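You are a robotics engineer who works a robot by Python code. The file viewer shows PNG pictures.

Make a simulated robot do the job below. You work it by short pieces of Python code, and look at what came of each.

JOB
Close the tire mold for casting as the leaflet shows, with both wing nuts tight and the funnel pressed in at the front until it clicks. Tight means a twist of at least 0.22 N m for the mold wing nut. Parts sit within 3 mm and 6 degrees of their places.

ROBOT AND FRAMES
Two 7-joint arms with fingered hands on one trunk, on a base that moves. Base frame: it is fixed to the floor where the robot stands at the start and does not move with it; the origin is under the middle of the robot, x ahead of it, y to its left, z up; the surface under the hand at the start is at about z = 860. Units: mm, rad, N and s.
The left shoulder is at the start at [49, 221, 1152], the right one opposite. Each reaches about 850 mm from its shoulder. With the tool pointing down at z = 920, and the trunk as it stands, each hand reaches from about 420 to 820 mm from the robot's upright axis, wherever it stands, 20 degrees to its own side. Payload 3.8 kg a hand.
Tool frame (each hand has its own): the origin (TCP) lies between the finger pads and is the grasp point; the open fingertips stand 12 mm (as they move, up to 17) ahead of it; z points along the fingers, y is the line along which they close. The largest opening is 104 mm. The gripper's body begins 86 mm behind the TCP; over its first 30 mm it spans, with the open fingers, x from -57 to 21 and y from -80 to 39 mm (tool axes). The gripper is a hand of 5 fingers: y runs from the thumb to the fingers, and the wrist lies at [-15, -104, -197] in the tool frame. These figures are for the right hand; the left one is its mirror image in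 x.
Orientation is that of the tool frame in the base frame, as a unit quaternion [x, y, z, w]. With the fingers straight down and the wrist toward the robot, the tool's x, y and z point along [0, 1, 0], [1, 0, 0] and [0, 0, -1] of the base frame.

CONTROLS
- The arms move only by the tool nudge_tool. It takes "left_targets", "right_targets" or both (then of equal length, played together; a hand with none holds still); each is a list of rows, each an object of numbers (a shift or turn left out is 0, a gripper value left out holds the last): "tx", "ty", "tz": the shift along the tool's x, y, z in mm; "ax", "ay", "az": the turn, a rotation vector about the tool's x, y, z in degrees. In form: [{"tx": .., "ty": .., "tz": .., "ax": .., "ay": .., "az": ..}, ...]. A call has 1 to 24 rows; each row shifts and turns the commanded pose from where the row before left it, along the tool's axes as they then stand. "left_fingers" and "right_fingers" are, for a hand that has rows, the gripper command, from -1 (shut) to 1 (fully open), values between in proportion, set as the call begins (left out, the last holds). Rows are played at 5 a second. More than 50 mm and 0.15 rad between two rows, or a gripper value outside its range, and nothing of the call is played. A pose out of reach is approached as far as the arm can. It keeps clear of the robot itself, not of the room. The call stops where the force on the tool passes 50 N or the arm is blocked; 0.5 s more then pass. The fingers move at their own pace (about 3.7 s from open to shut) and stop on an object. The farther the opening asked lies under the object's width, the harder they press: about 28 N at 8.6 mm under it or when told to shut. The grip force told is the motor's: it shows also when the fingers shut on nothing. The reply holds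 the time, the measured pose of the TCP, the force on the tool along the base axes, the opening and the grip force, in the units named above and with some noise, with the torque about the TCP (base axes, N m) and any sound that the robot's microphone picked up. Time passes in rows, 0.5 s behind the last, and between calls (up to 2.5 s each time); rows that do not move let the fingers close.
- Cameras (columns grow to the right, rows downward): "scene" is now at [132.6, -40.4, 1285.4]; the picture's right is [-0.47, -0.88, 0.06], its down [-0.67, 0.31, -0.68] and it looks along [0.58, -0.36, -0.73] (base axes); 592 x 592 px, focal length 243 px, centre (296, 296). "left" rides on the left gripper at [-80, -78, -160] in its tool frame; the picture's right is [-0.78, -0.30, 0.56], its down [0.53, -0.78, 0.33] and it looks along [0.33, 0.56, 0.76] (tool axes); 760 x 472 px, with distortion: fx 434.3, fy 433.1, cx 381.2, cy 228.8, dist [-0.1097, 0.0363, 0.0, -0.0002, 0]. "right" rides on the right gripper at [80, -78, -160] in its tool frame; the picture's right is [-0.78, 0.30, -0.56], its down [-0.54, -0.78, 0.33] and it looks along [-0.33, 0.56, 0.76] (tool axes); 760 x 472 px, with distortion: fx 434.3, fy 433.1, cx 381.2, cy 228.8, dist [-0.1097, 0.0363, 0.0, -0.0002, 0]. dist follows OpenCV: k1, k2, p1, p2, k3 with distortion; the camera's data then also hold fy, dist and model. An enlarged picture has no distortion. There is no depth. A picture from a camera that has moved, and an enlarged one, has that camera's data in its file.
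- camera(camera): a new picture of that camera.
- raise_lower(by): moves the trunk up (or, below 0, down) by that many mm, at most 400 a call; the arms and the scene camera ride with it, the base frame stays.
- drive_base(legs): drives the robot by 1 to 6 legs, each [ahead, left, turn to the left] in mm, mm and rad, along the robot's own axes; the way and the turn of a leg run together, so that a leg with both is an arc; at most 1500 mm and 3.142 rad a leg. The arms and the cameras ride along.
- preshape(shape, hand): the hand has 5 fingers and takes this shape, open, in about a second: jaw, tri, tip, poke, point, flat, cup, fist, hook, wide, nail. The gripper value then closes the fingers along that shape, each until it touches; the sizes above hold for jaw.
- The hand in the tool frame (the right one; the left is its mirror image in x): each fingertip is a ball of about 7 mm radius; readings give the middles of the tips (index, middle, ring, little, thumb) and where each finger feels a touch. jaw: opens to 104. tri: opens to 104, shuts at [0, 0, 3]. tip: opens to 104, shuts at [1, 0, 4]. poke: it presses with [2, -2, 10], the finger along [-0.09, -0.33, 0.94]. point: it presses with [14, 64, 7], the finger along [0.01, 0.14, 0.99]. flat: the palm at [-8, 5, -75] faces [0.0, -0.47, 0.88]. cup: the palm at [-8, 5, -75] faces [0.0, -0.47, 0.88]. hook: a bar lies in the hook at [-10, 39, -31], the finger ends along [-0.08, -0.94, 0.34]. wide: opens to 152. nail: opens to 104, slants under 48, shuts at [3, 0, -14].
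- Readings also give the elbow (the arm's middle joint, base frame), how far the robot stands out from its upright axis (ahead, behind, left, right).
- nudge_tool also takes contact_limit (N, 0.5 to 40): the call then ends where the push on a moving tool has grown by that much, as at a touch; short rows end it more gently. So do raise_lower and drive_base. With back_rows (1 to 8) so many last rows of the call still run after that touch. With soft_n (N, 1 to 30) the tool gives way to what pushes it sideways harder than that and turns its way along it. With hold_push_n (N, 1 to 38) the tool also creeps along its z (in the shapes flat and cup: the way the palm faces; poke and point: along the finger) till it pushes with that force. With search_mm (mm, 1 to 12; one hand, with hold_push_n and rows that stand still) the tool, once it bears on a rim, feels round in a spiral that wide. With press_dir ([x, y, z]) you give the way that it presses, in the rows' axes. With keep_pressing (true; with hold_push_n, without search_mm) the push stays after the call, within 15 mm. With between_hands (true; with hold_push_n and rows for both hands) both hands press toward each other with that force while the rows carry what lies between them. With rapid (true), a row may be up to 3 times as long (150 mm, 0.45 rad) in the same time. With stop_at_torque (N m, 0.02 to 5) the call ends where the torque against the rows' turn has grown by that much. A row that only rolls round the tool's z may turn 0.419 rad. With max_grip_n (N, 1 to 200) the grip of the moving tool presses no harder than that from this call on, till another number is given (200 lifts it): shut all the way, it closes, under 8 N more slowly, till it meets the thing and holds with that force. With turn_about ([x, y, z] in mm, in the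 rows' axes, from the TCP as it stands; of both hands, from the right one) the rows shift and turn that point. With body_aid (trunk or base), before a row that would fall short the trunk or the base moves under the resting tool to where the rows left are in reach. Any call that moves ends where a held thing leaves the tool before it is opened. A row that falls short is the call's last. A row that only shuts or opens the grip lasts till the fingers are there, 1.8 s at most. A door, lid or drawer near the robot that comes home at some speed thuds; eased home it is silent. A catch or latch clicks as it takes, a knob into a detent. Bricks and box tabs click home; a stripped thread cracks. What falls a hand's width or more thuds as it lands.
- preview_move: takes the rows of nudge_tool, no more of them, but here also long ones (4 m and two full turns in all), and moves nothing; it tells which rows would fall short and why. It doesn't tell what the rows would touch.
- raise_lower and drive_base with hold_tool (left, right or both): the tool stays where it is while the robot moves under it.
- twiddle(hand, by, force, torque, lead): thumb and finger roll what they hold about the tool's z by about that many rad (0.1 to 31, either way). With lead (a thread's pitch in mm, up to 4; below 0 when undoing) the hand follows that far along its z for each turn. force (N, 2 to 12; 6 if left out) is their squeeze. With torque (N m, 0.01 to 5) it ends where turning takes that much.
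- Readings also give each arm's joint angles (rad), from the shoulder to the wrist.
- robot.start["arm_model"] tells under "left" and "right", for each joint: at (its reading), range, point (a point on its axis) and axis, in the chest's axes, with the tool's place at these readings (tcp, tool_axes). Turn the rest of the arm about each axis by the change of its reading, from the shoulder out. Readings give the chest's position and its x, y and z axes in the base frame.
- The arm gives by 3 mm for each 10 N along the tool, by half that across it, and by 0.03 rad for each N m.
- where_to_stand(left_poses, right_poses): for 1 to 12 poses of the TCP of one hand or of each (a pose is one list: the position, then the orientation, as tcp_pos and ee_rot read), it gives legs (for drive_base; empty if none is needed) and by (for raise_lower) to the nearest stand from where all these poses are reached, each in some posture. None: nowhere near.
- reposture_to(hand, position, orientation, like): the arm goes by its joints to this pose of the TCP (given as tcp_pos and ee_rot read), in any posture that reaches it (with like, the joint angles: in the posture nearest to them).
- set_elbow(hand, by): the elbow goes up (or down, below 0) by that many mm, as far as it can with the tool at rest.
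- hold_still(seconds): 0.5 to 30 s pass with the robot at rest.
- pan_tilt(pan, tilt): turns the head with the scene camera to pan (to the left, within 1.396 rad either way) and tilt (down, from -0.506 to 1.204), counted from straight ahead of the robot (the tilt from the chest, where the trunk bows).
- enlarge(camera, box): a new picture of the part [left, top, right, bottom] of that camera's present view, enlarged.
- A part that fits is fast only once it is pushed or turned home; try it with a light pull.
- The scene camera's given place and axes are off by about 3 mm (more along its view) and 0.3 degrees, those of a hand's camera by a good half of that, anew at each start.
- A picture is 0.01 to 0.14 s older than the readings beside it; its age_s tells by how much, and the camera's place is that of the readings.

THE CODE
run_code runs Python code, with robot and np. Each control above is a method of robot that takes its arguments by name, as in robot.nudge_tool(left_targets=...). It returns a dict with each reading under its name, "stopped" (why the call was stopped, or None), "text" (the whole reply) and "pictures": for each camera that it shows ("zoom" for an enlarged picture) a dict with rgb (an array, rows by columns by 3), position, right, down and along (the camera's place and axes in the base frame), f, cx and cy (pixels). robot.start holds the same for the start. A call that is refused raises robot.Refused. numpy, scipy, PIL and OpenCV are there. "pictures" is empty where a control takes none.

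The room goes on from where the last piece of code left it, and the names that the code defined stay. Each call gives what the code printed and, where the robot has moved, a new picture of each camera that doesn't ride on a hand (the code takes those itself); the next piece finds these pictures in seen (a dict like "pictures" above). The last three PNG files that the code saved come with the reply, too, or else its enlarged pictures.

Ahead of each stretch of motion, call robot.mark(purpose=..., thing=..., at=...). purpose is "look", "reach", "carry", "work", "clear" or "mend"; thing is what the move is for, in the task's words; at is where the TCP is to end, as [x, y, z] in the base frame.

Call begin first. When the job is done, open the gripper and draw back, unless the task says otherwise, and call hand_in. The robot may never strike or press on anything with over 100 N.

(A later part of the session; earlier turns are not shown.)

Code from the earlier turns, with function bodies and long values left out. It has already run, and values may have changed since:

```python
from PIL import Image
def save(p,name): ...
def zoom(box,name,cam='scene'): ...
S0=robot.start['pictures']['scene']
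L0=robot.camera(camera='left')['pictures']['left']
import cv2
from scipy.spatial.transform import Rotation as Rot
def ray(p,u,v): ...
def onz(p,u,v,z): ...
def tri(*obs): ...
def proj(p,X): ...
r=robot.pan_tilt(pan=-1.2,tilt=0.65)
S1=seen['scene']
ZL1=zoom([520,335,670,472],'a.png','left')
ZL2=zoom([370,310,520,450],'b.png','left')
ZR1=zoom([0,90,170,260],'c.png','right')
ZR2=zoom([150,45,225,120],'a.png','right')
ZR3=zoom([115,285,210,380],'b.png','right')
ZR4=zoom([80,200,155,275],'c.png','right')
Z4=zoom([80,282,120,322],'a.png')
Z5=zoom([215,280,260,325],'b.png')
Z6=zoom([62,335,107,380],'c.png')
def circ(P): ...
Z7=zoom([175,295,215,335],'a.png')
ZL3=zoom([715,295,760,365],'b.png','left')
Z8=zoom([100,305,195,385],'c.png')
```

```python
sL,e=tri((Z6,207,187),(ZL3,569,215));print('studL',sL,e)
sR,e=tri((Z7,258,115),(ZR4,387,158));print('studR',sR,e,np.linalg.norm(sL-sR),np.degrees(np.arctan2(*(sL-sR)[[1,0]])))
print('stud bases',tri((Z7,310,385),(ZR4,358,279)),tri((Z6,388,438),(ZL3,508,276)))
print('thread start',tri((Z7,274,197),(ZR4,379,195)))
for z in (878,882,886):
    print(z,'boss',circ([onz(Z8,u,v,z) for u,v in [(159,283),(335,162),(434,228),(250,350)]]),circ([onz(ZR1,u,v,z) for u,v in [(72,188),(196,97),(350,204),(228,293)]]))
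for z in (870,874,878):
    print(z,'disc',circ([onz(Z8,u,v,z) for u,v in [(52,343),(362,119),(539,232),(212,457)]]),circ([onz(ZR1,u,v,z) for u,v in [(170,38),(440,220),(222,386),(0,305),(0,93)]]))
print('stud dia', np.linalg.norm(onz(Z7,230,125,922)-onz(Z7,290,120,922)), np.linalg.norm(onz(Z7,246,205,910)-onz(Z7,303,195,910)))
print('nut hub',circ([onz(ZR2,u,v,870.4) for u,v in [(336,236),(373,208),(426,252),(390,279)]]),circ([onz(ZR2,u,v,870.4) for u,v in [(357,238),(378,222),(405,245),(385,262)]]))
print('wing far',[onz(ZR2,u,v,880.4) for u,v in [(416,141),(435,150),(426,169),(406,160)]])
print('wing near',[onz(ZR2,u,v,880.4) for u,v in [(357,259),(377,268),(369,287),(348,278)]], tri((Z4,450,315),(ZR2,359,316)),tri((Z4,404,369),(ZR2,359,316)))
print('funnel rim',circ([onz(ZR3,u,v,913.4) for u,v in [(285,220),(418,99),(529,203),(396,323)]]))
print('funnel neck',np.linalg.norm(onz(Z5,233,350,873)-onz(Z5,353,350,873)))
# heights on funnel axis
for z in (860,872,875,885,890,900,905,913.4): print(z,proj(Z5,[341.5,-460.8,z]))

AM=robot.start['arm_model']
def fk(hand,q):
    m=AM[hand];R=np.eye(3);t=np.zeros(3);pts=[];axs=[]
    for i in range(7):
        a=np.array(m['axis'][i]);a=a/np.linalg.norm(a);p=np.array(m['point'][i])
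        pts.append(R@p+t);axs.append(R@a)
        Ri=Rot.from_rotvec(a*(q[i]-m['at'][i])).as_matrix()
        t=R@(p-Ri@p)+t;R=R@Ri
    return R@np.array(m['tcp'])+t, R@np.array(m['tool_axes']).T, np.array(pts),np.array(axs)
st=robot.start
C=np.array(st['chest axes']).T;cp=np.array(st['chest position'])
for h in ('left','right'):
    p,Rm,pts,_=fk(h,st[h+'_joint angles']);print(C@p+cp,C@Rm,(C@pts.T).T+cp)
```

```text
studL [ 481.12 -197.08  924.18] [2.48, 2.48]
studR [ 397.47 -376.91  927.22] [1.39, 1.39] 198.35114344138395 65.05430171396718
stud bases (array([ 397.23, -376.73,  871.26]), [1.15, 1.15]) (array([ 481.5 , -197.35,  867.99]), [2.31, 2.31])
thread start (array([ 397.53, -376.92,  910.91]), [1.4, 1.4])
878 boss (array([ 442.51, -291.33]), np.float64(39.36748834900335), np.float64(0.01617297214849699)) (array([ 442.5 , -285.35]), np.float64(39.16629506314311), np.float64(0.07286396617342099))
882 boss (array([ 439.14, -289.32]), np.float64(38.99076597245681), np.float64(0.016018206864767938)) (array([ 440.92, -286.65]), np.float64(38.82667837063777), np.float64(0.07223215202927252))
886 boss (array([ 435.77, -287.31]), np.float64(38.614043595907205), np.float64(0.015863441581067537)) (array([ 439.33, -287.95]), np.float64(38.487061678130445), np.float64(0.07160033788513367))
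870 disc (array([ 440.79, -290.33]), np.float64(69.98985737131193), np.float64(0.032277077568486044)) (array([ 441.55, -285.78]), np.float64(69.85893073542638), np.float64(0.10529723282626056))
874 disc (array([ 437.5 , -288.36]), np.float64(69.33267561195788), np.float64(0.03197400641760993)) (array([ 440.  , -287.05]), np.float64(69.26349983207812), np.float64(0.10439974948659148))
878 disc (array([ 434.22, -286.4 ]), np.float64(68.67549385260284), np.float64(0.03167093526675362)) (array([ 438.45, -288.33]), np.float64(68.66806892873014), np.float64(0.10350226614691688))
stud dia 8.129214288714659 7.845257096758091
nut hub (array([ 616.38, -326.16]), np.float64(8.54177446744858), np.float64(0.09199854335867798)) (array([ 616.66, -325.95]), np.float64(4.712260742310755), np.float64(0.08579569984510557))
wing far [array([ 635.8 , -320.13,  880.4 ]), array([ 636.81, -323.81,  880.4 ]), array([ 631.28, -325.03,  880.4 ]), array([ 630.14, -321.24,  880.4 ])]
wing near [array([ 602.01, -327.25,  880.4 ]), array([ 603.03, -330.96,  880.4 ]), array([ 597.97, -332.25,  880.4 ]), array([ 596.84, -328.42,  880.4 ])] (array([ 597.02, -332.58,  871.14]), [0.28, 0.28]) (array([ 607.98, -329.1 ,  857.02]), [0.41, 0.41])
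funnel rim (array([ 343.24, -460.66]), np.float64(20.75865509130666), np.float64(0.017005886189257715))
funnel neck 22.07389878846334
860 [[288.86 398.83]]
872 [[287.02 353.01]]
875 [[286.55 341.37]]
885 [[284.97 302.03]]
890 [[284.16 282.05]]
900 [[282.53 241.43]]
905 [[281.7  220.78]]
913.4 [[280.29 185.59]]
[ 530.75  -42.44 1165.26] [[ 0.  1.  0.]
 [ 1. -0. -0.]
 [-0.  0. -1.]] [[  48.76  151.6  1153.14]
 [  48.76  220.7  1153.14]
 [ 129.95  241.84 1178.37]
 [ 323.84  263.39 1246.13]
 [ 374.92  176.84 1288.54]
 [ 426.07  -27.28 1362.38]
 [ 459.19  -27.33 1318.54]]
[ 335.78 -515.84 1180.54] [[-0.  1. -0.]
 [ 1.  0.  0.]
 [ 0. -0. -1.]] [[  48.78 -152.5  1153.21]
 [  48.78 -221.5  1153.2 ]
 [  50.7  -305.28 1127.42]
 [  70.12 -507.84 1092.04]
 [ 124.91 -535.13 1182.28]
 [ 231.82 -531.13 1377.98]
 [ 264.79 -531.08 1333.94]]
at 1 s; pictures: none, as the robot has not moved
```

```python
from scipy.optimize import least_squares
TH=np.radians(-24.9)
RT=Rot.from_euler('z',TH).as_matrix()   # table frame -> base
def W(u,v,z): return RT@np.array([u,v,z],float)
def T(p): return RT.T@np.array(p,float)
R_DOWN=np.array([[0,1,0],[1,0,0],[0,0,-1.]]).T
def Rdown(yaw_deg,pitch=0,roll=0):
    return RT@Rot.from_euler('z',yaw_deg,degrees=True).as_matrix()@R_DOWN@Rot.from_euler('xy',[pitch,roll],degrees=True).as_matrix()
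print('sL',T(sL),'sR',T(sR),'yellow',T([478.8,-54.8,888]),'tealL',T([614.15,77.41,890]),T([632.1,86,890]),T([622.03,58.34,890]),T([594.16,68.42,890]),T([496.54,44.8,890]),T([491.92,31.79,890]))
print('nutfar',T([616,-326.2,870]),'funnel',T([341.5,-460.8,913]),'nutL',T(onz(S0,47,327,870)),'tealR',T(onz(S0,494,294,890)),'lid',T(onz(S1,348,222,895)))
def chest(u0,v0,dz=0,hd=0):
    Rz=RT@Rot.from_euler('z',hd,degrees=True).as_matrix()
    return W(u0,v0,1158.3+dz)+Rz@np.array([13.6,0,0]), Rz@C
def ik(hand,p,R,ch,q0,wreg=0.5):
    cp_,C_=ch;pl=C_.T@(p-cp_);Rl=C_.T@R
    rg=np.array(AM[hand]['range']);lo=rg[:,0]+0.03;hi=rg[:,1]-0.03
    q0=np.clip(q0,lo+1e-3,hi-1e-3)
    def f(q):
        a,b,_,_=fk(hand,q)
        return np.r_[a-pl,200*Rot.from_matrix(b@Rl.T).as_rotvec(),wreg*(q-q0)]
    s=least_squares(f,q0,bounds=(lo,hi),max_nfev=60)
    return s.x,np.linalg.norm(s.fun[:6])
qn={'left':np.array([0.8,0.5,-0.5,1.3,-1.0,0.5,-0.5]),'right':np.array([0.8,0.5,0.5,1.3,1.0,-0.5,0.5])}
for u0 in (-100,-40):
  ch=chest(u0,-76)
  print('u0',u0)
  for h,n,pos,yaws in [('left','yellow',(458,152,878),(0,-30,-60)),('left','boss',(519,-76,890),(0,-30,-60)),('left','halfL',(524,329,878),(-90,)),('left','studL',(519,23,890),(60,30,0,-45,-90,-120,-150)),('left','nutL',(440,465,868),(30,0,-45,-90)),('right','nutfar',(696,-36,868),(0,45,90,130))]:
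    for y in yaws:
        q,e=ik(h,W(*pos),Rdown(y),ch,qn[h]);el=T(ch[1]@fk(h,q)[2][3]+ch[0]);print(h,n,y,q,round(e,1),el)
```

```text
sL [519.37  23.81 924.18] sR [ 519.21 -174.52  927.22] yellow [457.37 151.89 888.  ] tealL [524.47 328.79 890.  ] [537.13 344.14 890.  ] [539.65 314.81 890.  ] [510.12 312.22 890.  ] [431.52 249.7  890.  ] [432.81 235.95 890.  ]
nutfar [696.08 -36.52 870.  ] funnel [ 503.77 -274.18  913.  ] nutL [437.25 459.32 870.  ] tealR [ 510.34 -507.36  890.  ] lid [ 660.86 -941.09  895.  ]
u0 -100
left yellow 0 [ 0.49  0.03  0.04  1.91  0.04 -1.61 -0.03] 0.0 [ 81.78 155.05 889.61]
left yellow -30 [ 0.71  0.84 -0.5   1.79  1.01 -1.22 -0.01] 0.0 [ 86.16 353.11 994.36]
left yellow -60 [ 1.14  0.99 -1.03  1.56  1.65 -1.08 -0.66] 0.0 [ 114.31  375.43 1068.62]
left boss 0 [ 0.77 -0.3  -0.3   1.42 -0.29 -1.49  0.33] 0.0 [139.08  51.78 946.37]
left boss -30 [ 0.92  0.07 -0.55  1.41  0.43 -1.39  0.07] 0.0 [176.77 150.09 963.34]
left boss -60 [ 1.09  0.18 -0.68  1.2   0.97 -1.32 -0.46] 0.0 [ 202.95  179.4  1003.21]
left halfL -90 [ 1.53  0.55 -1.17  0.19 -1.31  1.64  1.2 ] 23.3 [ 214.4   274.3  1119.34]
left studL 60 [ 1.61  0.25 -1.62  1.2  -2.22  1.74 -1.16] 0.0 [ 241.57  189.28 1123.1 ]
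left studL 30 [ 0.73 -0.37 -0.1   1.47 -0.67 -1.57  0.57] 0.0 [128.81  36.46 944.88]
left studL 0 [ 0.7  -0.19 -0.13  1.58 -0.2  -1.53  0.13] 0.0 [130.55  85.17 927.34]
left studL -45 [ 0.98  0.41 -0.62  1.42  0.93 -1.31 -0.25] 0.0 [173.97 246.64 988.75]
left studL -90 [ 1.42  0.41 -1.17  0.89 -1.36  1.36  1.94] 0.0 [ 223.25  236.49 1084.11]
left studL -120 [ 1.58  0.04 -1.37  0.19 -1.18  1.69  1.21] 8.8 [ 244.37  127.33 1123.24]
left studL -150 [ 1.6  -0.02 -1.41  0.19 -1.32  1.85  0.79] 33.7 [ 243.18  109.83 1127.63]
left nutL 30 [ 0.46  0.62  0.3   1.54  0.37 -1.4   0.21] 0.0 [ 54.19 322.98 942.62]
left nutL 0 [ 0.4   1.09 -0.02  1.38  1.16 -1.09 -0.18] 0.0 [  17.34  403.27 1028.87]
left nutL -45 [ 1.09  1.12 -0.79  0.82 -1.29  1.31  1.87] 0.0 [  84.72  398.39 1084.42]
left nutL -90 [ 1.46  0.78 -0.95  0.19 -1.52  1.76  0.98] 27.1 [ 174.94  333.66 1116.  ]
right nutfar 0 [ 1.46 -0.29 -0.78  0.19  0.33 -0.75  0.59] 51.0 [ 223.85 -193.94 1106.11]
right nutfar 45 [ 1.48 -0.18 -0.94  0.19  1.19 -0.7  -0.58] 62.8 [ 232.58 -220.55 1106.46]
right nutfar 90 [ 1.51 -0.13 -1.13  0.19  1.71 -0.94 -1.44] 107.8 [ 236.41 -233.28 1110.63]
right nutfar 130 [ 1.56 -0.14 -1.29  0.19  1.81 -1.18 -2.02] 151.6 [ 236.58 -229.31 1118.62]
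u0 -40
left yellow 0 [ 0.32  0.31 -0.07  2.14  0.25 -1.64  0.23] 0.1 [ 93.11 233.48 884.93]
left yellow -30 [ 0.57  1.07 -0.5   2.04  1.07 -1.12  0.15] 0.0 [ 101.72  393.92 1024.9 ]
left yellow -60 [ 0.95  1.15 -0.89  1.83 -1.53  1.04  2.58] 0.0 [ 127.1   402.85 1070.82]
left boss 0 [ 0.58 -0.3  -0.37  1.69 -0.35 -1.6   0.31] 0.0 [156.44  50.03 915.49]
left boss -30 [ 0.72  0.04 -0.49  1.69  0.31 -1.53  0.07] 0.0 [195.42 143.06 923.27]
left boss -60 [ 1.02  0.36 -0.81  1.54  1.03 -1.3  -0.25] 0.0 [242.62 229.14 990.77]
left halfL -90 [ 1.33  0.8  -0.95  0.67 -1.36  1.7   1.4 ] 0.0 [ 223.85  338.53 1087.4 ]
left studL 60 [ 1.66  0.37 -1.7   1.52 -2.13  1.81 -0.97] 0.0 [ 295.09  224.37 1136.3 ]
left studL 30 [ 0.53 -0.37 -0.2   1.75 -0.7  -1.66  0.53] 0.0 [144.47  33.78 915.64]
left studL 0 [ 0.52 -0.23 -0.16  1.85 -0.26 -1.62  0.09] 0.0 [145.37  74.34 901.01]
left studL -45 [ 0.87  0.56 -0.65  1.72  0.96 -1.32 -0.09] 0.0 [201.68 286.37 978.15]
left studL -90 [ 1.28  0.61 -1.09  1.33 -1.43  1.32  2.14] 0.0 [ 249.7   291.36 1059.56]
left studL -120 [ 1.4   0.41 -1.17  0.97 -1.31  1.64  1.58] 0.0 [ 282.02  236.69 1079.72]
left studL -150 [ 1.49  0.13 -1.2   0.54 -1.44  1.95  1.  ] 0.0 [ 301.68  156.41 1101.63]
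left nutL 30 [ 0.2   0.66  0.45  1.76  0.47 -1.43  0.24] 0.0 [ 54.76 334.43 932.64]
left nutL 0 [ 0.7   1.67 -0.89  1.61  1.69 -0.6  -0.07] 0.0 [  25.54  438.13 1168.24]
left nutL -45 [ 0.78  1.39 -0.73  1.16 -1.06  1.17  1.91] 0.0 [  73.36  429.17 1109.52]
left nutL -90 [ 1.33  0.94 -0.92  0.42 -1.42  1.85  1.05] 0.0 [ 197.24  367.17 1098.85]
right nutfar 0 [ 1.48 -0.32 -0.92  0.19  0.48 -0.9   0.61] 8.9 [ 280.46 -183.6  1110.67]
right nutfar 45 [ 1.5  -0.19 -1.    0.19  1.25 -0.84 -0.56] 20.0 [ 291.98 -216.35 1110.05]
right nutfar 90 [ 1.52 -0.14 -1.1   0.19  1.68 -1.07 -1.41] 66.7 [ 295.99 -230.55 1112.03]
right nutfar 130 [ 1.56 -0.15 -1.26  0.19  1.79 -1.31 -1.99] 112.0 [ 295.71 -225.53 1119.13]
at 1 s; pictures: none, as the robot has not moved
```

```python
OBS=[]   # (cam, picture, name, u, v)
def light(p): return {k:v for k,v in p.items() if k!='rgb'}
def addobs(cam,p,name,u,v): OBS.append((cam,light(p),name,float(u),float(v)))
def cur(cam): return robot.camera(camera=cam)['pictures'][cam]
def zat(cam,X,half=None,name=None,full=None):
    full=full or cur(cam)
    u,v=proj(full,X)[0];H,Wd=full['rgb'].shape[:2]
    if half is None: half=24 if cam=='scene' else 38
    if not(0<u<Wd and 0<v<H): return None
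    box=[max(0,int(u-half)),max(0,int(v-half)),min(Wd,int(u+half)),min(H,int(v+half))]
    p=robot.enlarge(camera=cam,box=box)['pictures']['zoom']
    if name: save(p,name)
    return p
LM={'BL':np.array([564.5,-221.7,871.]),'BR':np.array([472.4,-420.8,871]),'FR':np.array([317.5,-350.1,871]),'FL':np.array([408.4,-151.5,871])}
def darkblob(p,X,rmm=4.5):
    u,v=proj(p,X)[0];s=p['f']/((X-p['position'])@p['along'])
    g=cv2.GaussianBlur(cv2.cvtColor(p['rgb'],cv2.COLOR_RGB2GRAY),(3,3),0).astype(float)
    yy,xx=np.mgrid[:g.shape[0],:g.shape[1]];m=(xx-u)**2+(yy-v)**2<(s*11)**2
    if m.sum()<50: return None
    bg=np.percentile(g[m],70)
    rgb=p['rgb'].astype(float);sat=rgb[...,0]-rgb[...,2]
    b=((g<0.6*bg)&m&(sat<22)).astype(np.uint8)
    cs,_=cv2.findContours(b,cv2.RETR_EXTERNAL,cv2.CHAIN_APPROX_NONE)
    if not cs: return None
    c=cv2.convexHull(max(cs,key=cv2.contourArea));M=cv2.moments(c)
    if M['m00']<0.4*np.pi*(rmm*s)**2 or M['m00']>2.2*np.pi*(rmm*s)**2: return None
    return M['m10']/M['m00']+0.5,M['m01']/M['m00']+0.5,c
def tile(ims,cols=4,size=200):
    ims=[cv2.resize(i,(size,size)) for i in ims]
    while len(ims)%cols: ims.append(np.zeros_like(ims[0]))
    return np.vstack([np.hstack(ims[i:i+cols]) for i in range(0,len(ims),cols)])
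def crop(im,u,v,h):
    return cv2.getRectSubPix(np.ascontiguousarray(im),(2*h,2*h),(float(u),float(v)))
def screws(cams,add=True,names=None):
    out=[]
    for cam in cams:
        full=cur(cam)
        for n,X in LM.items():
            if names and n not in names: continue
            if (X-full['position'])@full['along']<30: continue
            p=zat(cam,X,full=full)
            if p is None: continue
            r=darkblob(p,X)
            if r is None: continue
            im=p['rgb'].copy();cv2.drawContours(im,[r[2]],-1,(255,0,0),1);c=crop(im,r[0],r[1],70)
            cv2.putText(c,cam+n,(2,12),0,0.45,(255,255,0),1);out.append(c)
            print(cam,n,onz(p,r[0],r[1],871.2))
            if add: addobs(cam,p,n,r[0],r[1])
    if out: Image.fromarray(tile(out)).save('s.png')
screws(['scene','left','right'])
for cam,p,n,u,v in [('scene',Z6,'sL',207,187),('left',ZL3,'sL',569,215),('scene',Z7,'sR',258,115),('right',ZR4,'sR',387,158),('scene',Z4,'nutF',324,303),('right',ZR2,'nutF',381,242),('scene',Z5,'h1',156,443),('right',ZR3,'h1',284,129),('scene',Z5,'h2',424,318),('right',ZR3,'h2',460,357),('left',ZL2,'holeL',281.5,96)]:
    addobs(cam,p,n,u,v)
ZL4=zoom([380,310,455,385],'a.png','left')
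ZL5=zoom([295,395,370,470],'b.png','left')
```

```text
scene BL [ 561.35 -224.43  871.2 ]
scene BR [ 469.4  -423.26  871.2 ]
scene FR [ 315.58 -352.56  871.2 ]
scene FL [ 407.22 -153.77  871.2 ]
left BL [ 563.43 -219.86  871.2 ]
left FL [ 408.19 -148.61  871.2 ]
right BL [ 562.86 -223.32  871.2 ]
right BR [ 471.17 -421.51  871.2 ]
right FR [ 318.03 -350.51  871.2 ]
at 1 s; pictures: s.png, a.png, b.png
```

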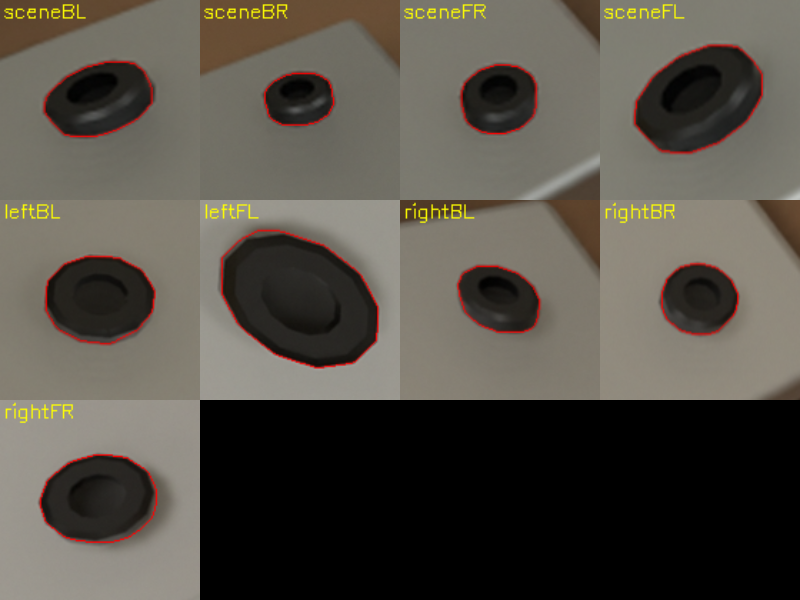

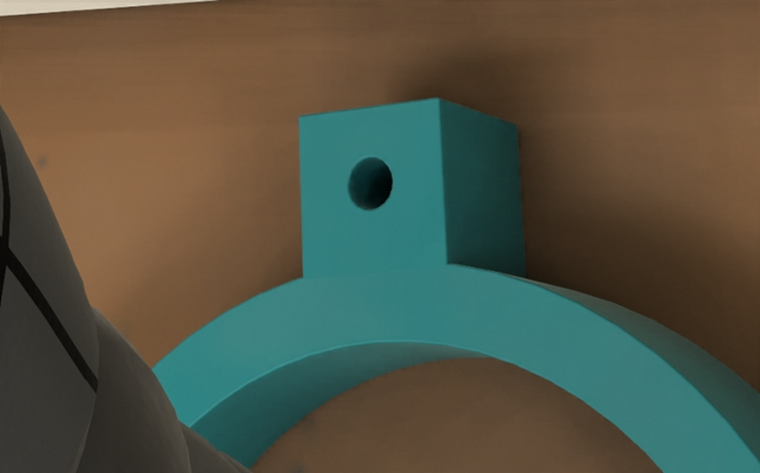

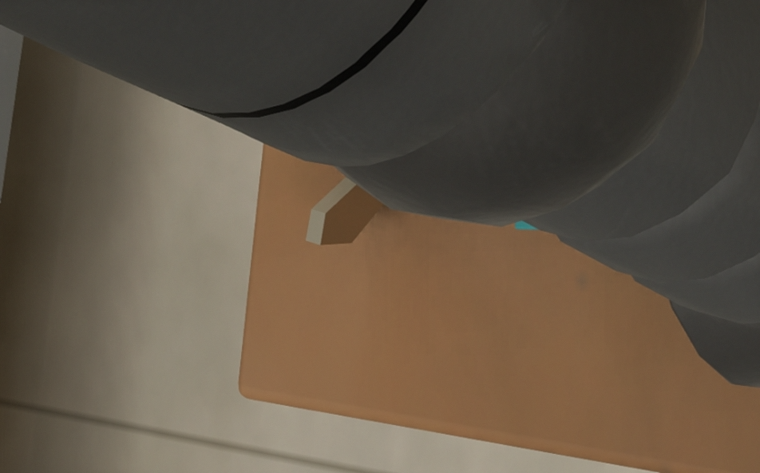

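```python
ST=dict(r) if 'left_tcp_pos' in r else dict(robot.start)
def upd(r):
    ST.update({k:v for k,v in r.items() if k!='pictures'});return r
def drive_to(u,v,hd=TH):
    x,y,h=ST['robot x, y, heading'];d=W(u,v,0)[:2]-[x,y];t=hd-h
    a=h+t/2;s=np.sinc(t/2/np.pi)
    leg=[float((d[0]*np.cos(a)+d[1]*np.sin(a))/s),float((-d[0]*np.sin(a)+d[1]*np.cos(a))/s),float(t)]
    print('leg',leg)
    return upd(robot.drive_base(legs=[leg]))
robot.mark(purpose='reach',thing='yellow core ring (square up to the bench)',at=[float(x) for x in W(457,152,878)])
r=drive_to(0,-80);print(r['text'])
r=upd(robot.pan_tilt(pan=0.0,tilt=0.7))
```

```text
leg [-13.242049749604274, -78.21045874008654, -0.43658698374658805]
time_s: 3.5
left_tcp_pos: [433.2, -334.9, 1162.9]
left_ee_rot: [0.843, 0.539, 0.0, 0.0]
left_ft_force: [-0.2, 0.9, -0.4]
left_moment: [0.01, 0.0, 0.02]
left_finger_gap: 103.8
left_gripper_force: 0.0
left_shape: jaw
left_fingertips: [[-6.4, 58.1, 2.9], [10.8, 59.2, 3.9], [27.7, 59.7, 0.2], [42.4, 57.1, -19.5], [-0.1, -58.4, 2.0]]
left_joint angles: [2.007, 0.246, -1.319, 1.484, -1.92, 1.696, -1.967]
left_elbow: [375.2, 30.7, 1245.7]
right_tcp_pos: [58.2, -683.5, 1178.3]
right_ee_rot: [0.843, 0.539, 0.001, -0.001]
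right_ft_force: [0.1, -0.8, 0.6]
right_moment: [0.04, -0.04, -0.01]
right_finger_gap: 103.6
right_gripper_force: 0.0
right_shape: jaw
right_fingertips: [[5.9, 58.0, 2.6], [-11.0, 59.7, 4.3], [-27.7, 59.5, 0.1], [-43.2, 56.9, -18.7], [0.4, -58.9, 1.3]]
right_joint angles: [0.211, 1.274, 0.972, 1.838, 1.414, -1.997, 0.021]
right_elbow: [-177.9, -563.0, 1094.8]
trunk travel left (down, up): [-230.0, 227.0]
robot x, y, heading: [-27.8, -72.8, -0.432]
stands out: [607.0, 365.0, 351.0, 579.0]
chest position: [-22.0, -79.1, 1157.0]
chest axes: [[0.8992, -0.4161, -0.1353], [0.4201, 0.9075, 0.001], [0.1224, -0.0577, 0.9908]]
head pan, tilt: [-1.199, 0.648]
at 5 s; pictures: scene
```

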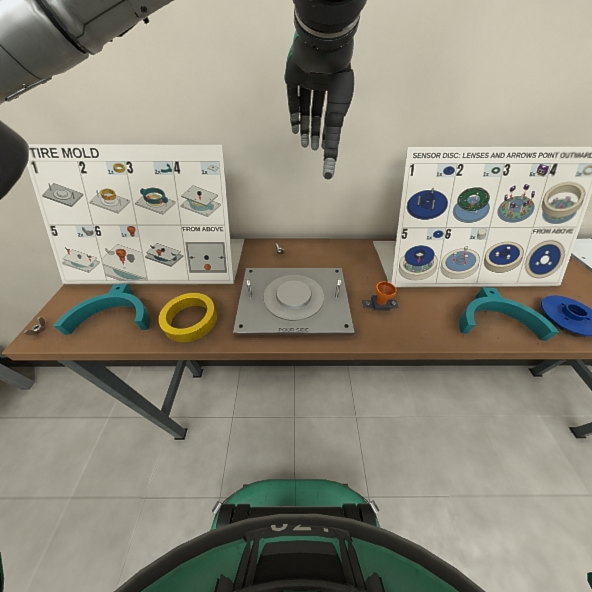

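```python
N0=len(OBS)
screws(['scene','left','right'])
S2=cur('scene');L2=cur('left');R2=cur('right');save(L2,'a.png');save(R2,'b.png')
print(light(S2))
```

```text
scene BL [ 563.   -222.06  871.2 ]
scene BR [ 471.46 -419.87  871.2 ]
scene FR [ 318.59 -349.68  871.2 ]
scene FL [ 409.92 -151.72  871.2 ]
left BL [ 564.74 -217.93  871.2 ]
left BR [ 472.29 -418.87  871.2 ]
left FR [ 317.03 -347.4   871.2 ]
{'position': array([  99.4, -133. , 1284.4]), 'right': array([-0.42, -0.91,  0.  ]), 'down': array([-0.67,  0.31, -0.67]), 'along': array([ 0.61, -0.28, -0.74]), 'f': 242.6, 'cx': 296.0, 'cy': 296.0, 'age_s': 0.023}
at 5 s; pictures: s.png, a.png, b.png
```

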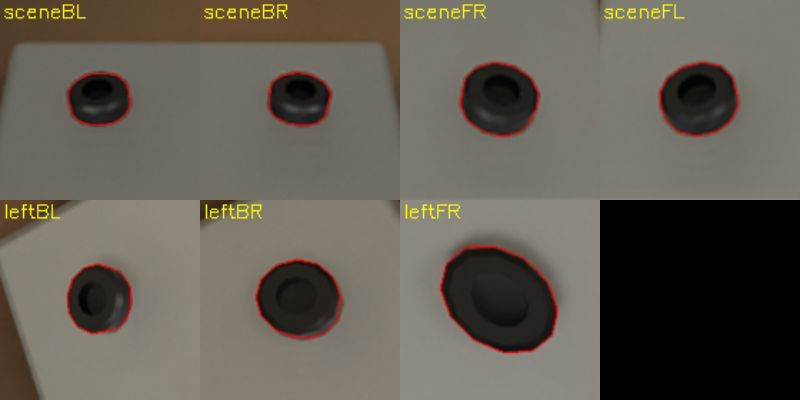

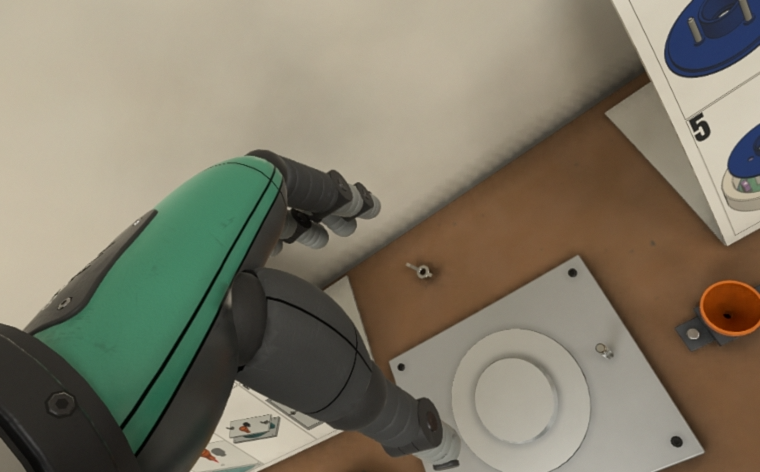

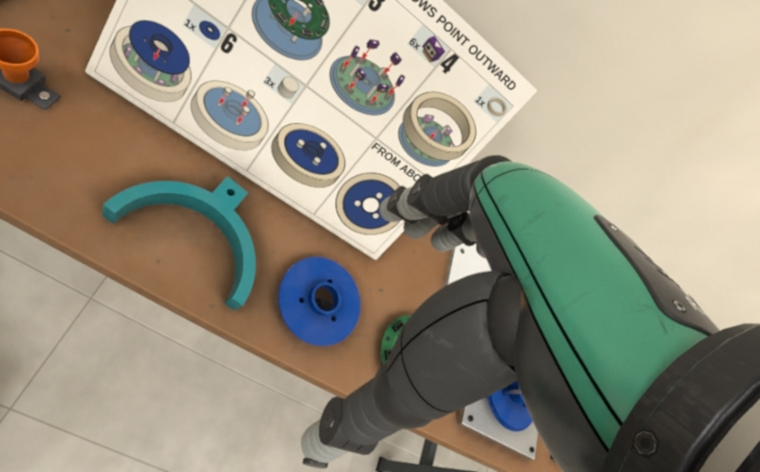

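```python
from scipy import ndimage as ndi
def ortho(p,X,half,res=0.1,Rm=None):
    # view from above in table axes: up = +u, right = -v
    Rm=RT if Rm is None else Rm
    n=int(round(half/res));a=np.arange(-n,n+1)*res
    cc,rr=np.meshgrid(a,a)
    P=X+np.outer(-rr.ravel(),Rm[:,0])+np.outer(-cc.ravel(),Rm[:,1])
    uv=(proj(p,P)-0.5).astype(np.float32)
    im=cv2.remap(p['rgb'],uv[:,0].reshape(cc.shape),uv[:,1].reshape(cc.shape),cv2.INTER_CUBIC,borderMode=cv2.BORDER_REPLICATE)
    return im,(lambda c,r: X-(r-n)*res*Rm[:,0]-(c-n)*res*Rm[:,1])
def grads(im,sig=1.5):
    f=im.astype(float)
    return np.stack([ndi.gaussian_filter(f[...,k],sig,order=(0,1)) for k in range(3)],-1),np.stack([ndi.gaussian_filter(f[...,k],sig,order=(1,0)) for k in range(3)],-1)
def fitcirc(p,X,r,search=5,dr=0.4,res=0.1,arc=None,Rm=None,sig=1.5):
    im,back=ortho(p,X,r+search+3,res,Rm);n=im.shape[0]//2
    gx,gy=grads(im,sig)
    th=np.linspace(0,2*np.pi,96,endpoint=False) if arc is None else np.radians(np.concatenate([np.arange(a,b,3) for a,b in arc]))
    cs,sn=np.cos(th),np.sin(th)
    def score(cx,cy,rr,order=0):
        xs=cx[:,None]+rr*cs;ys=cy[:,None]+rr*sn
        g=0
        for k in range(3):
            a=ndi.map_coordinates(gx[...,k],[ys,xs],order=order);b=ndi.map_coordinates(gy[...,k],[ys,xs],order=order)
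            g=g+np.maximum(np.abs(a*cs+b*sn)-np.abs(-a*sn+b*cs),0)
        return np.sqrt(g).mean(1)
    s=np.arange(-search/res,search/res+1,2);cx,cy=[x.ravel()+n for x in np.meshgrid(s,s)]
    best=(-1,)
    for rr in np.arange(r-dr,r+dr+1e-6,2*res)/res:
        sc=score(cx,cy,rr);i=sc.argmax()
        if sc[i]>best[0]: best=(sc[i],cx[i],cy[i],rr)
    s=np.arange(-2,2.1,0.25);cx,cy=[x.ravel() for x in np.meshgrid(s+best[1],s+best[2])];r0=best[3];best=(-1,)
    for rr in r0+np.arange(-1.5,1.6,0.5):
        sc=score(cx,cy,rr,1);i=sc.argmax()
        if sc[i]>best[0]: best=(sc[i],cx[i],cy[i],rr)
    Xc=back(best[1],best[2]);v=im.copy()
    for t in th[::4]: cv2.circle(v,(int(round(best[1]+best[3]*np.cos(t))),int(round(best[2]+best[3]*np.sin(t)))),max(1,n//150),(255,0,0),-1)
    return Xc,best[3]*res,best[0],v
PT={'sL':(W(520,24,925.5),2.9),'sR':(W(520,-174,925.5),2.9),'nutF':(W(696,-36,870),8.0),'holeL':(W(524.5,328,890),4.7),'holeR':(W(510,-507,890),4.7),'fun':(W(504.5,-274,913),20.8),'yel':(W(457.4,151,888),41.6),'nutL':(W(437,459,870),8.0),'boss':(W(520,-75,884),38.7),'disc':(W(520,-75,872),69.6)}
def measure(cams,names,search=5):
    out=[];res={}
    for cam in cams:
        full=cur(cam)
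        for n in names:
            X,r=PT[n]
            d=(X-full['position'])@full['along']
            if d<30: continue
            half=max(24 if cam=='scene' else 38,int((r+8)*full['f']/d*1.25))
            p=zat(cam,X,half=half,full=full)
            if p is None: continue
            Xc,rr,sc,v=fitcirc(p,X,r,search=search,res=0.1 if r<25 else 0.2,dr=0.4 if r>3.5 else 0.2)
            v=cv2.resize(v,(200,200),interpolation=cv2.INTER_AREA);cv2.putText(v,cam+' '+n,(2,12),0,0.45,(255,255,0),1);out.append(v)
            print(cam,n,T(Xc),round(rr,2),round(sc,2));res[cam,n]=(p,proj(p,Xc)[0],Xc)
    Image.fromarray(tile(out,5)).save('s.png');return res
M2=measure(['scene','left','right'],list(PT))
```

```text
scene sL [520.12  24.35 925.5 ] 2.9 2.68
scene sR [ 520.35 -171.9   925.5 ] 2.9 2.42
scene nutF [695.1  -33.62 870.  ] 8.35 3.03
scene holeL [526.77 323.27 890.  ] 4.6 4.39
scene holeR [ 514.7 -504.8  890. ] 5.25 1.14
scene fun [ 504.3  -271.05  913.  ] 20.65 4.26
scene yel [458.9 147.8 888. ] 41.1 5.97
scene nutL [433.42 456.42 870.  ] 8.5 3.81
scene boss [519.1  -73.75 884.  ] 38.5 3.1
scene disc [521.   -73.65 872.  ] 69.1 4.61
left sL [519.92  20.6  925.5 ] 2.7 0.93
left sR [ 519.3 -170.3  925.5] 3.0 5.04
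left nutF [697.57 -30.85 870.  ] 8.4 5.0
left fun [ 504.35 -271.68  913.  ] 21.05 5.49
left boss [518.75 -71.1  884.  ] 39.1 4.48
left disc [518.95 -70.6  872.  ] 70.1 5.75
right holeR [ 512.22 -509.32  890.  ] 5.2 1.19
right fun [ 502.27 -275.03  913.  ] 20.8 4.0
at 5 s; pictures: s.png
```

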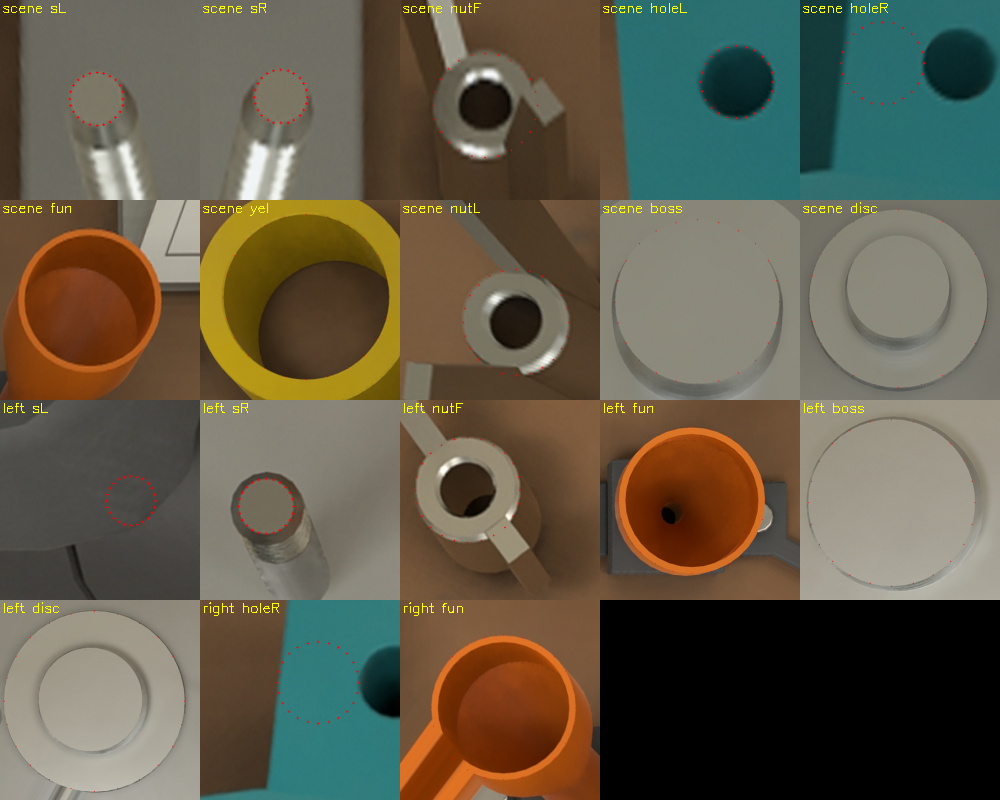

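```python
PT['holeR']=(W(514,-517,890),4.7)
M2.update(measure(['scene','right'],['holeR'],search=7))
OB=[(0,)+o for o in OBS[:N0]]+[(1,)+o for o in OBS[N0:]]
STAND=1
def addobs(cam,p,name,u,v,stand=None): OB.append((STAND if stand is None else stand,cam,light(p),name,float(u),float(v)))
for (cam,n),(p,uv,X) in M2.items():
    if (cam,n)!=('left','sL'): addobs(cam,p,n,*uv)
for cam,p,n in [('left',ZL1,'yel'),('scene',Z8,'boss'),('scene',Z8,'disc'),('right',ZR1,'boss'),('right',ZR1,'disc'),('scene',Z5,'fun'),('right',ZR3,'fun')]:
    X,r=PT[n];Xc,rr,sc,v=fitcirc(p,X,r,res=0.1 if r<25 else 0.2);print(cam,n,T(Xc),rr,sc);addobs(cam,p,n,*proj(p,Xc)[0],stand=0)
CAMS=['scene','left','right'];CAL={c:np.zeros(6) for c in CAMS};SOFF={}
def corr(p,cam,cal=None):
    c=CAL[cam] if cal is None else cal
    Rc=np.c_[p['right'],p['down'],p['along']];R2_=Rc@Rot.from_rotvec(c[3:]*1e-3).as_matrix()
    q=dict(p);q['position']=p['position']+Rc@c[:3];q['right'],q['down'],q['along']=R2_.T;return q
def bundle(ref,sstand=(3,3,4),verbose=True,zpri={}):
    global PTS
    names=sorted({o[3] for o in OB if sum(q[3]==o[3] for q in OB)>1});stands=sorted({o[0] for o in OB}-{ref})
    X0=np.array([LM[n] if n in LM else PT[n][0] for n in names])
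    def unpack(x):
        return {c:x[6*i:6*i+6] for i,c in enumerate(CAMS)},{s:x[18+3*i:21+3*i] for i,s in enumerate(stands)},dict(zip(names,x[18+3*len(stands):].reshape(-1,3)))
    def f(x,show=False):
        cal,so,P=unpack(x);r=[]
        for s,cam,p,n,u,v in OB:
            if n not in P: continue
            X=P[n]
            if s in so:
                c0=W(520,-75,0);X=Rot.from_euler('z',so[s][2]*1e-3).apply(X-c0)+c0+[so[s][0],so[s][1],0]
            q=corr(p,cam,cal[cam]);d=(X-q['position'])@q['along']
            e=(proj(q,X)[0]-[u,v])*d/q['f'];r+=list(e/0.3)
            if show and np.linalg.norm(e)>0.5: print('  res',s,cam,n,e)
        if show: print('rms',np.sqrt(np.mean(np.square(r)))*0.3)
        for c in CAMS:
            k=1 if c=='scene' else 0.55
            r+=list(cal[c]/(k*np.array([2,2,3.5,3.5,3.5,3.5])))
        for s in so: r+=list(so[s]/sstand)
        for n,(z,sg) in zpri.items():
            if n in P: r.append((P[n][2]-z)/sg)
        return np.array(r)
    s=least_squares(f,np.r_[np.zeros(18+3*len(stands)),X0.ravel()],loss='soft_l1',f_scale=2)
    cal,so,P=unpack(s.x);CAL.update(cal);SOFF.update(so);PTS=P
    cov=np.linalg.inv(s.jac.T@s.jac);sd=unpack(np.sqrt(np.diag(cov)))
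    if verbose:
        f(s.x,True)
        for c in CAMS: print(c,cal[c],'+-',sd[0][c])
        print(so)
        for n in names: print(n,T(P[n]),'+-',sd[2][n])
bundle(1)
```

```text
scene holeR [ 514.5  -514.55  890.  ] 4.6 4.47
right holeR [ 512.35 -519.25  890.  ] 4.6 5.12
left yel [457.4 152.  888. ] 41.6 6.113888961400548
scene boss [518.05 -77.1  884.  ] 38.7 4.142356666990495
scene disc [520.   -77.25 872.  ] 69.49999999999999 4.905767062591434
right boss [520.05 -75.35 884.  ] 38.6 4.743587117461211
right disc [520.45 -74.45 872.  ] 69.3 4.342982247291354
scene fun [ 503.22 -275.35  913.  ] 20.8 4.168956772776862
right fun [ 505.42 -273.4   913.  ] 20.8 4.7638889429179825
Traceback (most recent call last):
  File "code17", line 47, in <module>
    bundle(1)
    ~~~~~~^^^
  File "code17", line 18, in bundle
    X0=np.array([LM[n] if n in LM else PT[n][0] for n in names])
                                       ~~^^^
KeyError: 'h1'
at 5 s; pictures: s.png
```

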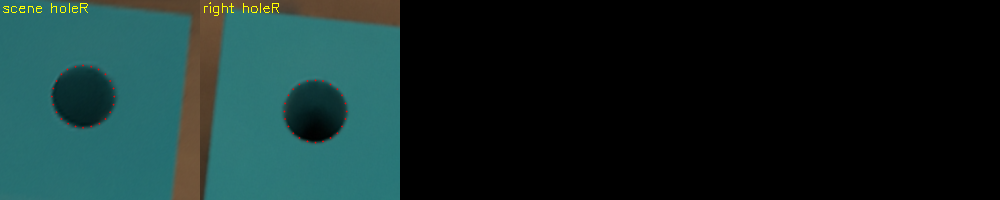

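```python
PT['h1']=(np.array([354.7,-434.5,865]),4.3);PT['h2']=(np.array([329.7,-488.3,865]),4.3)
bundle(1)
```

```text
res 0 left BL [-0.22 -0.62]
  res 1 right fun [ 0.57 -0.17]
rms 0.13047395345950402
scene [-3.83  1.68 -5.75  0.75  2.45 -1.11] +- [0.76 1.17 0.97 1.57 1.52 0.97]
left [ 0.62  0.27  2.4   0.51  0.91 -0.91] +- [0.87 0.87 1.34 1.54 1.56 1.42]
right [ 0.56 -0.47 -2.5   1.46 -0.1   0.38] +- [0.94 0.83 1.38 1.58 1.59 1.3 ]
{0: array([ 0.09, -1.07, -0.19])}
BL [604.53  39.24 869.8 ] +- [1.61 0.77 2.28]
BR [ 605.42 -181.22  869.64] +- [1.48 0.96 2.33]
FL [433.42  38.54 870.76] +- [1.12 0.63 2.22]
FR [ 434.88 -181.7   869.82] +- [0.96 0.73 2.2 ]
boss [519.82 -71.22 881.54] +- [1.27 0.69 2.21]
disc [519.78 -71.22 871.48] +- [1.28 0.69 2.25]
fun [ 504.96 -271.45  911.13] +- [1.11 0.98 2.13]
h1 [ 505.25 -241.52  862.54] +- [1.15 0.96 2.32]
h2 [ 505.23 -301.5   862.41] +- [1.13 1.12 2.35]
holeL [524.57 328.28 890.02] +- [1.82 1.25 2.35]
holeR [ 514.3  -518.13  888.98] +- [1.17 1.64 2.29]
nutF [698.8  -30.84 867.22] +- [1.94 0.89 2.4 ]
sL [518.62  27.94 925.41] +- [1.31 0.7  2.09]
sR [ 520.01 -170.44  924.93] +- [1.18 0.79 2.08]
yel [457.87 153.06 886.19] +- [1.3  0.81 2.25]
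at 5 s; pictures: none, as the robot has not moved
```

```python
def chnow(): return np.array(ST['chest position']),np.array(ST['chest axes']).T
def handpts(hand):
    s=1 if hand=='right' else -1
    P=[[x*s,y,z] for x in(-58,24) for y in(-68,74) for z in(-129,11)]+[[100*s,-90,-170],[100*s,-60,-150]]
    return np.array(P,float)
def simjoint(hand,q0,q1,n=11):
    ch=chnow();p0=ch[1]@fk(hand,q0)[0]+ch[0];p1=ch[1]@fk(hand,q1)[0]+ch[0]
    for t in np.linspace(0,1,n):
        p,Rm,pts,_=fk(hand,q0+(q1-q0)*t);p=ch[1]@p+ch[0];Rm=ch[1]@Rm
        H=(handpts(hand)@Rm.T+p)@RT
        d=(p1-p0)/np.linalg.norm(p1-p0);off=np.linalg.norm((p-p0)-d*np.clip((p-p0)@d,0,np.linalg.norm(p1-p0)))
        print(round(t,1),'tcp',T(p),'off',round(off),'umax',round(H[:,0].max()),'zmin',round(H[:,2].min()),'z',T(Rm[:,2]),'elbow',T(ch[1]@pts[3]+ch[0]))
q0=np.array(ST['left_joint angles'])
for yaw,z,seed in [(-30,980,[0.7,0.9,-0.5,2,1,-1.2,0.1]),(-15,980,[0.9,1.1,-0.9,2,1.2,-1.4,0.4]),(-20,980,[0.5,0.3,-0.2,2,0.3,-1.6,0.1])]:
    q1,e=ik('left',W(458,150,z),Rdown(yaw),chnow(),np.array(seed));print(yaw,q1,e);simjoint('left',q0,q1)
```

```text
-30 [ 0.62  1.14 -0.29  2.21  1.25 -1.35  0.23] 0.0010495771540638902
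0.0 tcp [ 533.43 -120.52 1164.67] off 0 umax 608 zmin 1154 z [-0. -0. -1.] elbow [ 326.4   185.14 1245.73]
0.1 tcp [ 485.74 -190.17 1160.76] off 85 umax 596 zmin 1102 z [-0.3  -0.5  -0.82] elbow [ 330.85  211.91 1208.88]
0.2 tcp [ 446.5  -224.39 1217.55] off 145 umax 578 zmin 1129 z [-0.5  -0.81 -0.31] elbow [ 327.93  238.32 1172.37]
0.3 tcp [ 445.61 -207.9  1301.19] off 184 umax 558 zmin 1172 z [-0.43 -0.85  0.32] elbow [ 317.86  264.1  1137.83]
0.4 tcp [ 487.68 -145.84 1366.76] off 209 umax 582 zmin 1210 z [-0.08 -0.63  0.77] elbow [ 301.24  288.98 1106.84]
0.5 tcp [ 553.9   -59.14 1381.48] off 226 umax 584 zmin 1226 z [ 0.4  -0.29  0.87] elbow [ 279.05  312.68 1080.8 ]
0.6 tcp [ 614.73   26.55 1337.06] off 241 umax 640 zmin 1152 z [0.81 0.01 0.59] elbow [ 252.56  334.92 1060.84]
0.7 tcp [ 643.72   91.86 1247.98] off 233 umax 667 zmin 1110 z [0.98 0.16 0.07] elbow [ 223.32  355.44 1047.79]
0.8 tcp [ 626.    129.67 1141.18] off 185 umax 683 zmin 1085 z [ 0.86  0.17 -0.47] elbow [ 193.02  374.01 1042.08]
0.9 tcp [ 560.5   144.93 1044.73] off 104 umax 647 zmin 1003 z [ 0.5   0.08 -0.86] elbow [ 163.41  390.39 1043.72]
1.0 tcp [458.04 150.01 980.01] off 0 umax 551 zmin 969 z [-0. -0. -1.] elbow [ 136.21  404.39 1052.3 ]
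-15 [ 0.97  1.32 -0.71  2.28  1.16 -1.26  0.64] 0.0011750908215466382
0.0 tcp [ 533.43 -120.52 1164.67] off 0 umax 608 zmin 1154 z [-0. -0. -1.] elbow [ 326.4   185.14 1245.73]
0.1 tcp [ 493.25 -179.65 1157.43] off 72 umax 600 zmin 1100 z [-0.26 -0.49 -0.83] elbow [ 327.85  216.46 1217.24]
0.2 tcp [ 457.05 -213.22 1200.9 ] off 125 umax 583 zmin 1112 z [-0.44 -0.82 -0.37] elbow [ 323.04  246.98 1189.09]
0.3 tcp [ 450.64 -207.8  1270.76] off 160 umax 555 zmin 1152 z [-0.37 -0.91  0.21] elbow [ 312.16  276.31 1162.6 ]
0.4 tcp [ 481.22 -164.28 1331.22] off 180 umax 575 zmin 1183 z [-0.03 -0.75  0.66] elbow [ 295.67  304.09 1139.03]
0.5 tcp [ 536.22  -95.73 1352.43] off 189 umax 570 zmin 1208 z [ 0.43 -0.46  0.77] elbow [ 274.33  329.96 1119.52]
0.6 tcp [ 591.26  -20.33 1322.03] off 195 umax 625 zmin 1151 z [ 0.83 -0.17  0.53] elbow [ 249.09  353.59 1105.04]
0.7 tcp [ 621.39   46.29 1247.17] off 194 umax 635 zmin 1115 z [1.   0.03 0.04] elbow [ 221.14  374.66 1096.31]
0.8 tcp [ 610.02   95.95 1148.69] off 160 umax 667 zmin 1091 z [ 0.87  0.1  -0.49] elbow [ 191.75  392.91 1093.79]
0.9 tcp [ 553.    128.63 1052.14] off 93 umax 639 zmin 1009 z [ 0.49  0.07 -0.87] elbow [ 162.31  408.07 1097.65]
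1.0 tcp [458.04 150.01 980.01] off 0 umax 545 zmin 969 z [-0. -0. -1.] elbow [ 134.2   419.94 1107.77]
-20 [ 0.51  0.37  0.07  2.26  0.63 -1.94  0.  ] 0.0008620296408320924
0.0 tcp [ 533.43 -120.52 1164.67] off 0 umax 608 zmin 1154 z [-0. -0. -1.] elbow [ 326.4   185.14 1245.73]
0.1 tcp [ 469.56 -231.35 1175.7 ] off 128 umax 581 zmin 1121 z [-0.27 -0.51 -0.81] elbow [ 335.72  190.08 1207.36]
0.2 tcp [ 406.05 -286.29 1258.48] off 229 umax 540 zmin 1178 z [-0.53 -0.8  -0.28] elbow [ 339.56  195.5  1168.  ]
0.3 tcp [ 387.65 -266.83 1372.24] off 293 umax 518 zmin 1244 z [-0.55 -0.74  0.4 ] elbow [ 337.78  201.37 1128.38]
0.4 tcp [ 428.48 -185.37 1459.27] off 319 umax 530 zmin 1303 z [-0.25 -0.39  0.89] elbow [ 330.32  207.62 1089.29]
0.5 tcp [ 508.22  -75.45 1477.06] off 317 umax 553 zmin 1289 z [0.24 0.05 0.97] elbow [ 317.24  214.21 1051.52]
0.6 tcp [ 587.97   26.53 1417.08] off 297 umax 629 zmin 1211 z [0.68 0.37 0.64] elbow [ 298.7   221.08 1015.92]
0.7 tcp [ 631.94   97.17 1302.5 ] off 265 umax 676 zmin 1159 z [0.88 0.47 0.07] elbow [275.   228.15 983.29]
0.8 tcp [ 621.76  132.46 1171.21] off 198 umax 681 zmin 1113 z [ 0.78  0.37 -0.5 ] elbow [246.56 235.34 954.43]
0.9 tcp [ 558.83  144.01 1057.22] off 106 umax 644 zmin 1016 z [ 0.45  0.18 -0.88] elbow [213.97 242.6  930.07]
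1.0 tcp [458.04 150.01 980.01] off 0 umax 547 zmin 969 z [-0. -0. -1.] elbow [177.92 249.83 910.88]
at 5 s; pictures: none, as the robot has not moved
```

```python
cS0,cS2,cL0,cR2,cL2=corr(S0,'scene'),corr(S2,'scene'),corr(L0,'left'),corr(R2,'right'),corr(L2,'left')
a,e=tri((cS0,31.5,132.5),(cL0,182,134));print(T(a),e)
b,e=tri((cS2,234,283),(cL0,664,287));print(T(b),e)
c,e=tri((cS0,590,165),(cR2,537,92));print(T(c),e)
d,e=tri((cS2,391,287),(cR2,86,72));print(T(d),e)
d2,e=tri((cS2,560,288),(cR2,376,259));print(T(d2),e)
print('back edge',T(onz(cL2,450,207,859)),T(onz(cS2,300,239,859)),'wall foot',T(onz(cS2,300,366,0)))
A_,B_=T(a),T(b)
def leafclear(P):  # P table coords
    n=np.array([-(A_[2]-B_[2]),A_[0]-B_[0]]);n/=np.linalg.norm(n)
    return ((P[:,[0,2]]-B_[[0,2]])@n).min()
def simj(hand,q0,q1):
    ch=chnow();m=1e9;offm=0;p0=ch[1]@fk(hand,q0)[0]+ch[0];p1=ch[1]@fk(hand,q1)[0]+ch[0];d=(p1-p0)/np.linalg.norm(p1-p0)
    for t in np.linspace(0,1,41):
        p,Rm,pts,_=fk(hand,q0+(q1-q0)*t);p=ch[1]@p+ch[0];Rm=ch[1]@Rm
        m=min(m,leafclear((handpts(hand)@Rm.T+p)@RT));offm=max(offm,np.linalg.norm((p-p0)-d*np.clip((p-p0)@d,0,np.linalg.norm(p1-p0))))
    return round(m),round(offm)
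for u,z,yaw in [(458,980,-15),(440,1000,-25),(430,1000,-30),(445,1000,-30),(440,980,-40)]:
  for seed in ([0.9,1.3,-0.8,2.2,1.3,-1.1,0.5],[1.2,1.4,-1.2,2.2,1.5,-1.0,0.5]):
    q1,e=ik('left',W(u,150,z),Rdown(yaw),chnow(),np.array(seed));print(u,z,yaw,q1,round(e,2),simj('left',q0,q1))
```

```text
[ 717.45  498.46 1123.3 ] [0.29, 0.29]
[568.63  78.01 862.88] [0.62, 0.62]
[ 716.98 -730.57 1120.79] [1.86, 1.86]
[ 558.27 -310.02  860.7 ] [0.19, 0.19]
[ 563.75 -732.51  856.48] [3.31, 3.31]
back edge [762.35 -96.18 859.  ] [762.18 -88.53 859.  ] wall foot [ 771.2 -101.4    0. ]
458 980 -15 [ 1.    1.33 -0.74  2.28  1.16 -1.25  0.64] 0.0 (50, 196)
458 980 -15 [ 1.34  1.38 -1.11  2.28  1.2  -1.17  0.68] 0.0 (51, 173)
440 1000 -25 [ 1.01  1.41 -0.69  2.29  1.36 -1.19  0.43] 0.0 (71, 216)
440 1000 -25 [ 1.36  1.45 -1.06  2.29  1.39 -1.13  0.44] 0.0 (72, 194)
430 1000 -30 [ 1.    1.46 -0.69  2.3   1.44 -1.13  0.32] 0.0 (77, 218)
430 1000 -30 [ 1.35  1.49 -1.06  2.3   1.46 -1.09  0.33] 0.0 (78, 197)
445 1000 -30 [ 1.01  1.39 -0.69  2.25  1.42 -1.17  0.3 ] 0.0 (65, 221)
445 1000 -30 [ 1.36  1.44 -1.06  2.25  1.45 -1.11  0.31] 0.0 (66, 200)
440 980 -40 [ 0.95  1.42 -0.7   2.22  1.52 -1.08  0.06] 0.0 (54, 216)
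440 980 -40 [ 1.32  1.46 -1.09  2.22  1.56 -1.03  0.06] 0.0 (56, 196)
at 5 s; pictures: none, as the robot has not moved
```

```python
def pose(h): return np.array(ST[h+'_tcp_pos']),Rot.from_quat(ST[h+'_ee_rot']).as_matrix()
def yawof(Rm): y=T(Rm[:,1]);return np.degrees(np.arctan2(y[1],y[0]))
def show(h,r=None):
    p,Rm=pose(h)
    print(h,'t',ST['time_s'],'tcp',T(p),'yaw %.2f'%yawof(Rm),'tilt',np.degrees(T(Rm[:,2])[:2]),'F',T(ST[h+'_ft_force']),'M',T(ST[h+'_moment']),'gap',ST[h+'_finger_gap'],'grip',ST[h+'_gripper_force'],'stop',ST['stopped'])
    print('   q',ST[h+'_joint angles'],'elbow',T(ST[h+'_elbow']),'tips',ST[h+'_fingertips'])
    if r is not None:
        for k in r:
            if k not in robot.start: print('   ',k,':',r[k])
def fl(x): return [float(a) for a in x]
def mark(purpose,thing,u,v,z): robot.mark(purpose=purpose,thing=thing,at=fl(W(u,v,z)))
mark('reach','yellow core ring',458,153,876)
r=upd(robot.reposture_to(hand='left',position=fl(W(440,150,1000)),orientation=fl(Rot.from_matrix(Rdown(-25)).as_quat()),like=[1.36,1.45,-1.06,2.29,1.39,-1.13,0.44]))
show('left',r)
r=upd(robot.preshape(shape='wide',hand='left'));show('left',r)
L3=cur('left');save(L3,'a.png')
```

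```text
left t 9.9 tcp [ 439.78  150.12 1000.3 ] yaw -25.22 tilt [ 0.16 -0.  ] F [-0.1  -0.27 -1.5 ] M [-0.02 -0.02  0.  ] gap 103.9 grip 0.1 stop None
   q [1.382, 1.456, -1.08, 2.297, 1.391, -1.122, 0.44] elbow [ 111.92  431.76 1147.  ] tips [[-6.4, 58.1, 2.9], [10.8, 59.2, 3.9], [27.7, 59.7, 0.2], [42.4, 57.1, -19.5], [-0.1, -58.4, 2.0]]
left t 10.8 tcp [ 440.26  150.01 1000.6 ] yaw -25.22 tilt [ 0.24 -0.08] F [-0.78  0.96  1.3 ] M [-0.01 -0.    0.  ] gap 149.1 grip 0.0 stop None
   q [1.382, 1.454, -1.08, 2.297, 1.391, -1.124, 0.438] elbow [ 111.26  427.48 1144.2 ] tips [[-6.3, 82.1, -13.5], [11.6, 79.9, -10.2], [27.8, 82.1, -15.5], [45.2, 75.7, -35.4], [1.6, -83.7, -15.2]]
at 11 s; pictures: scene, a.png
```

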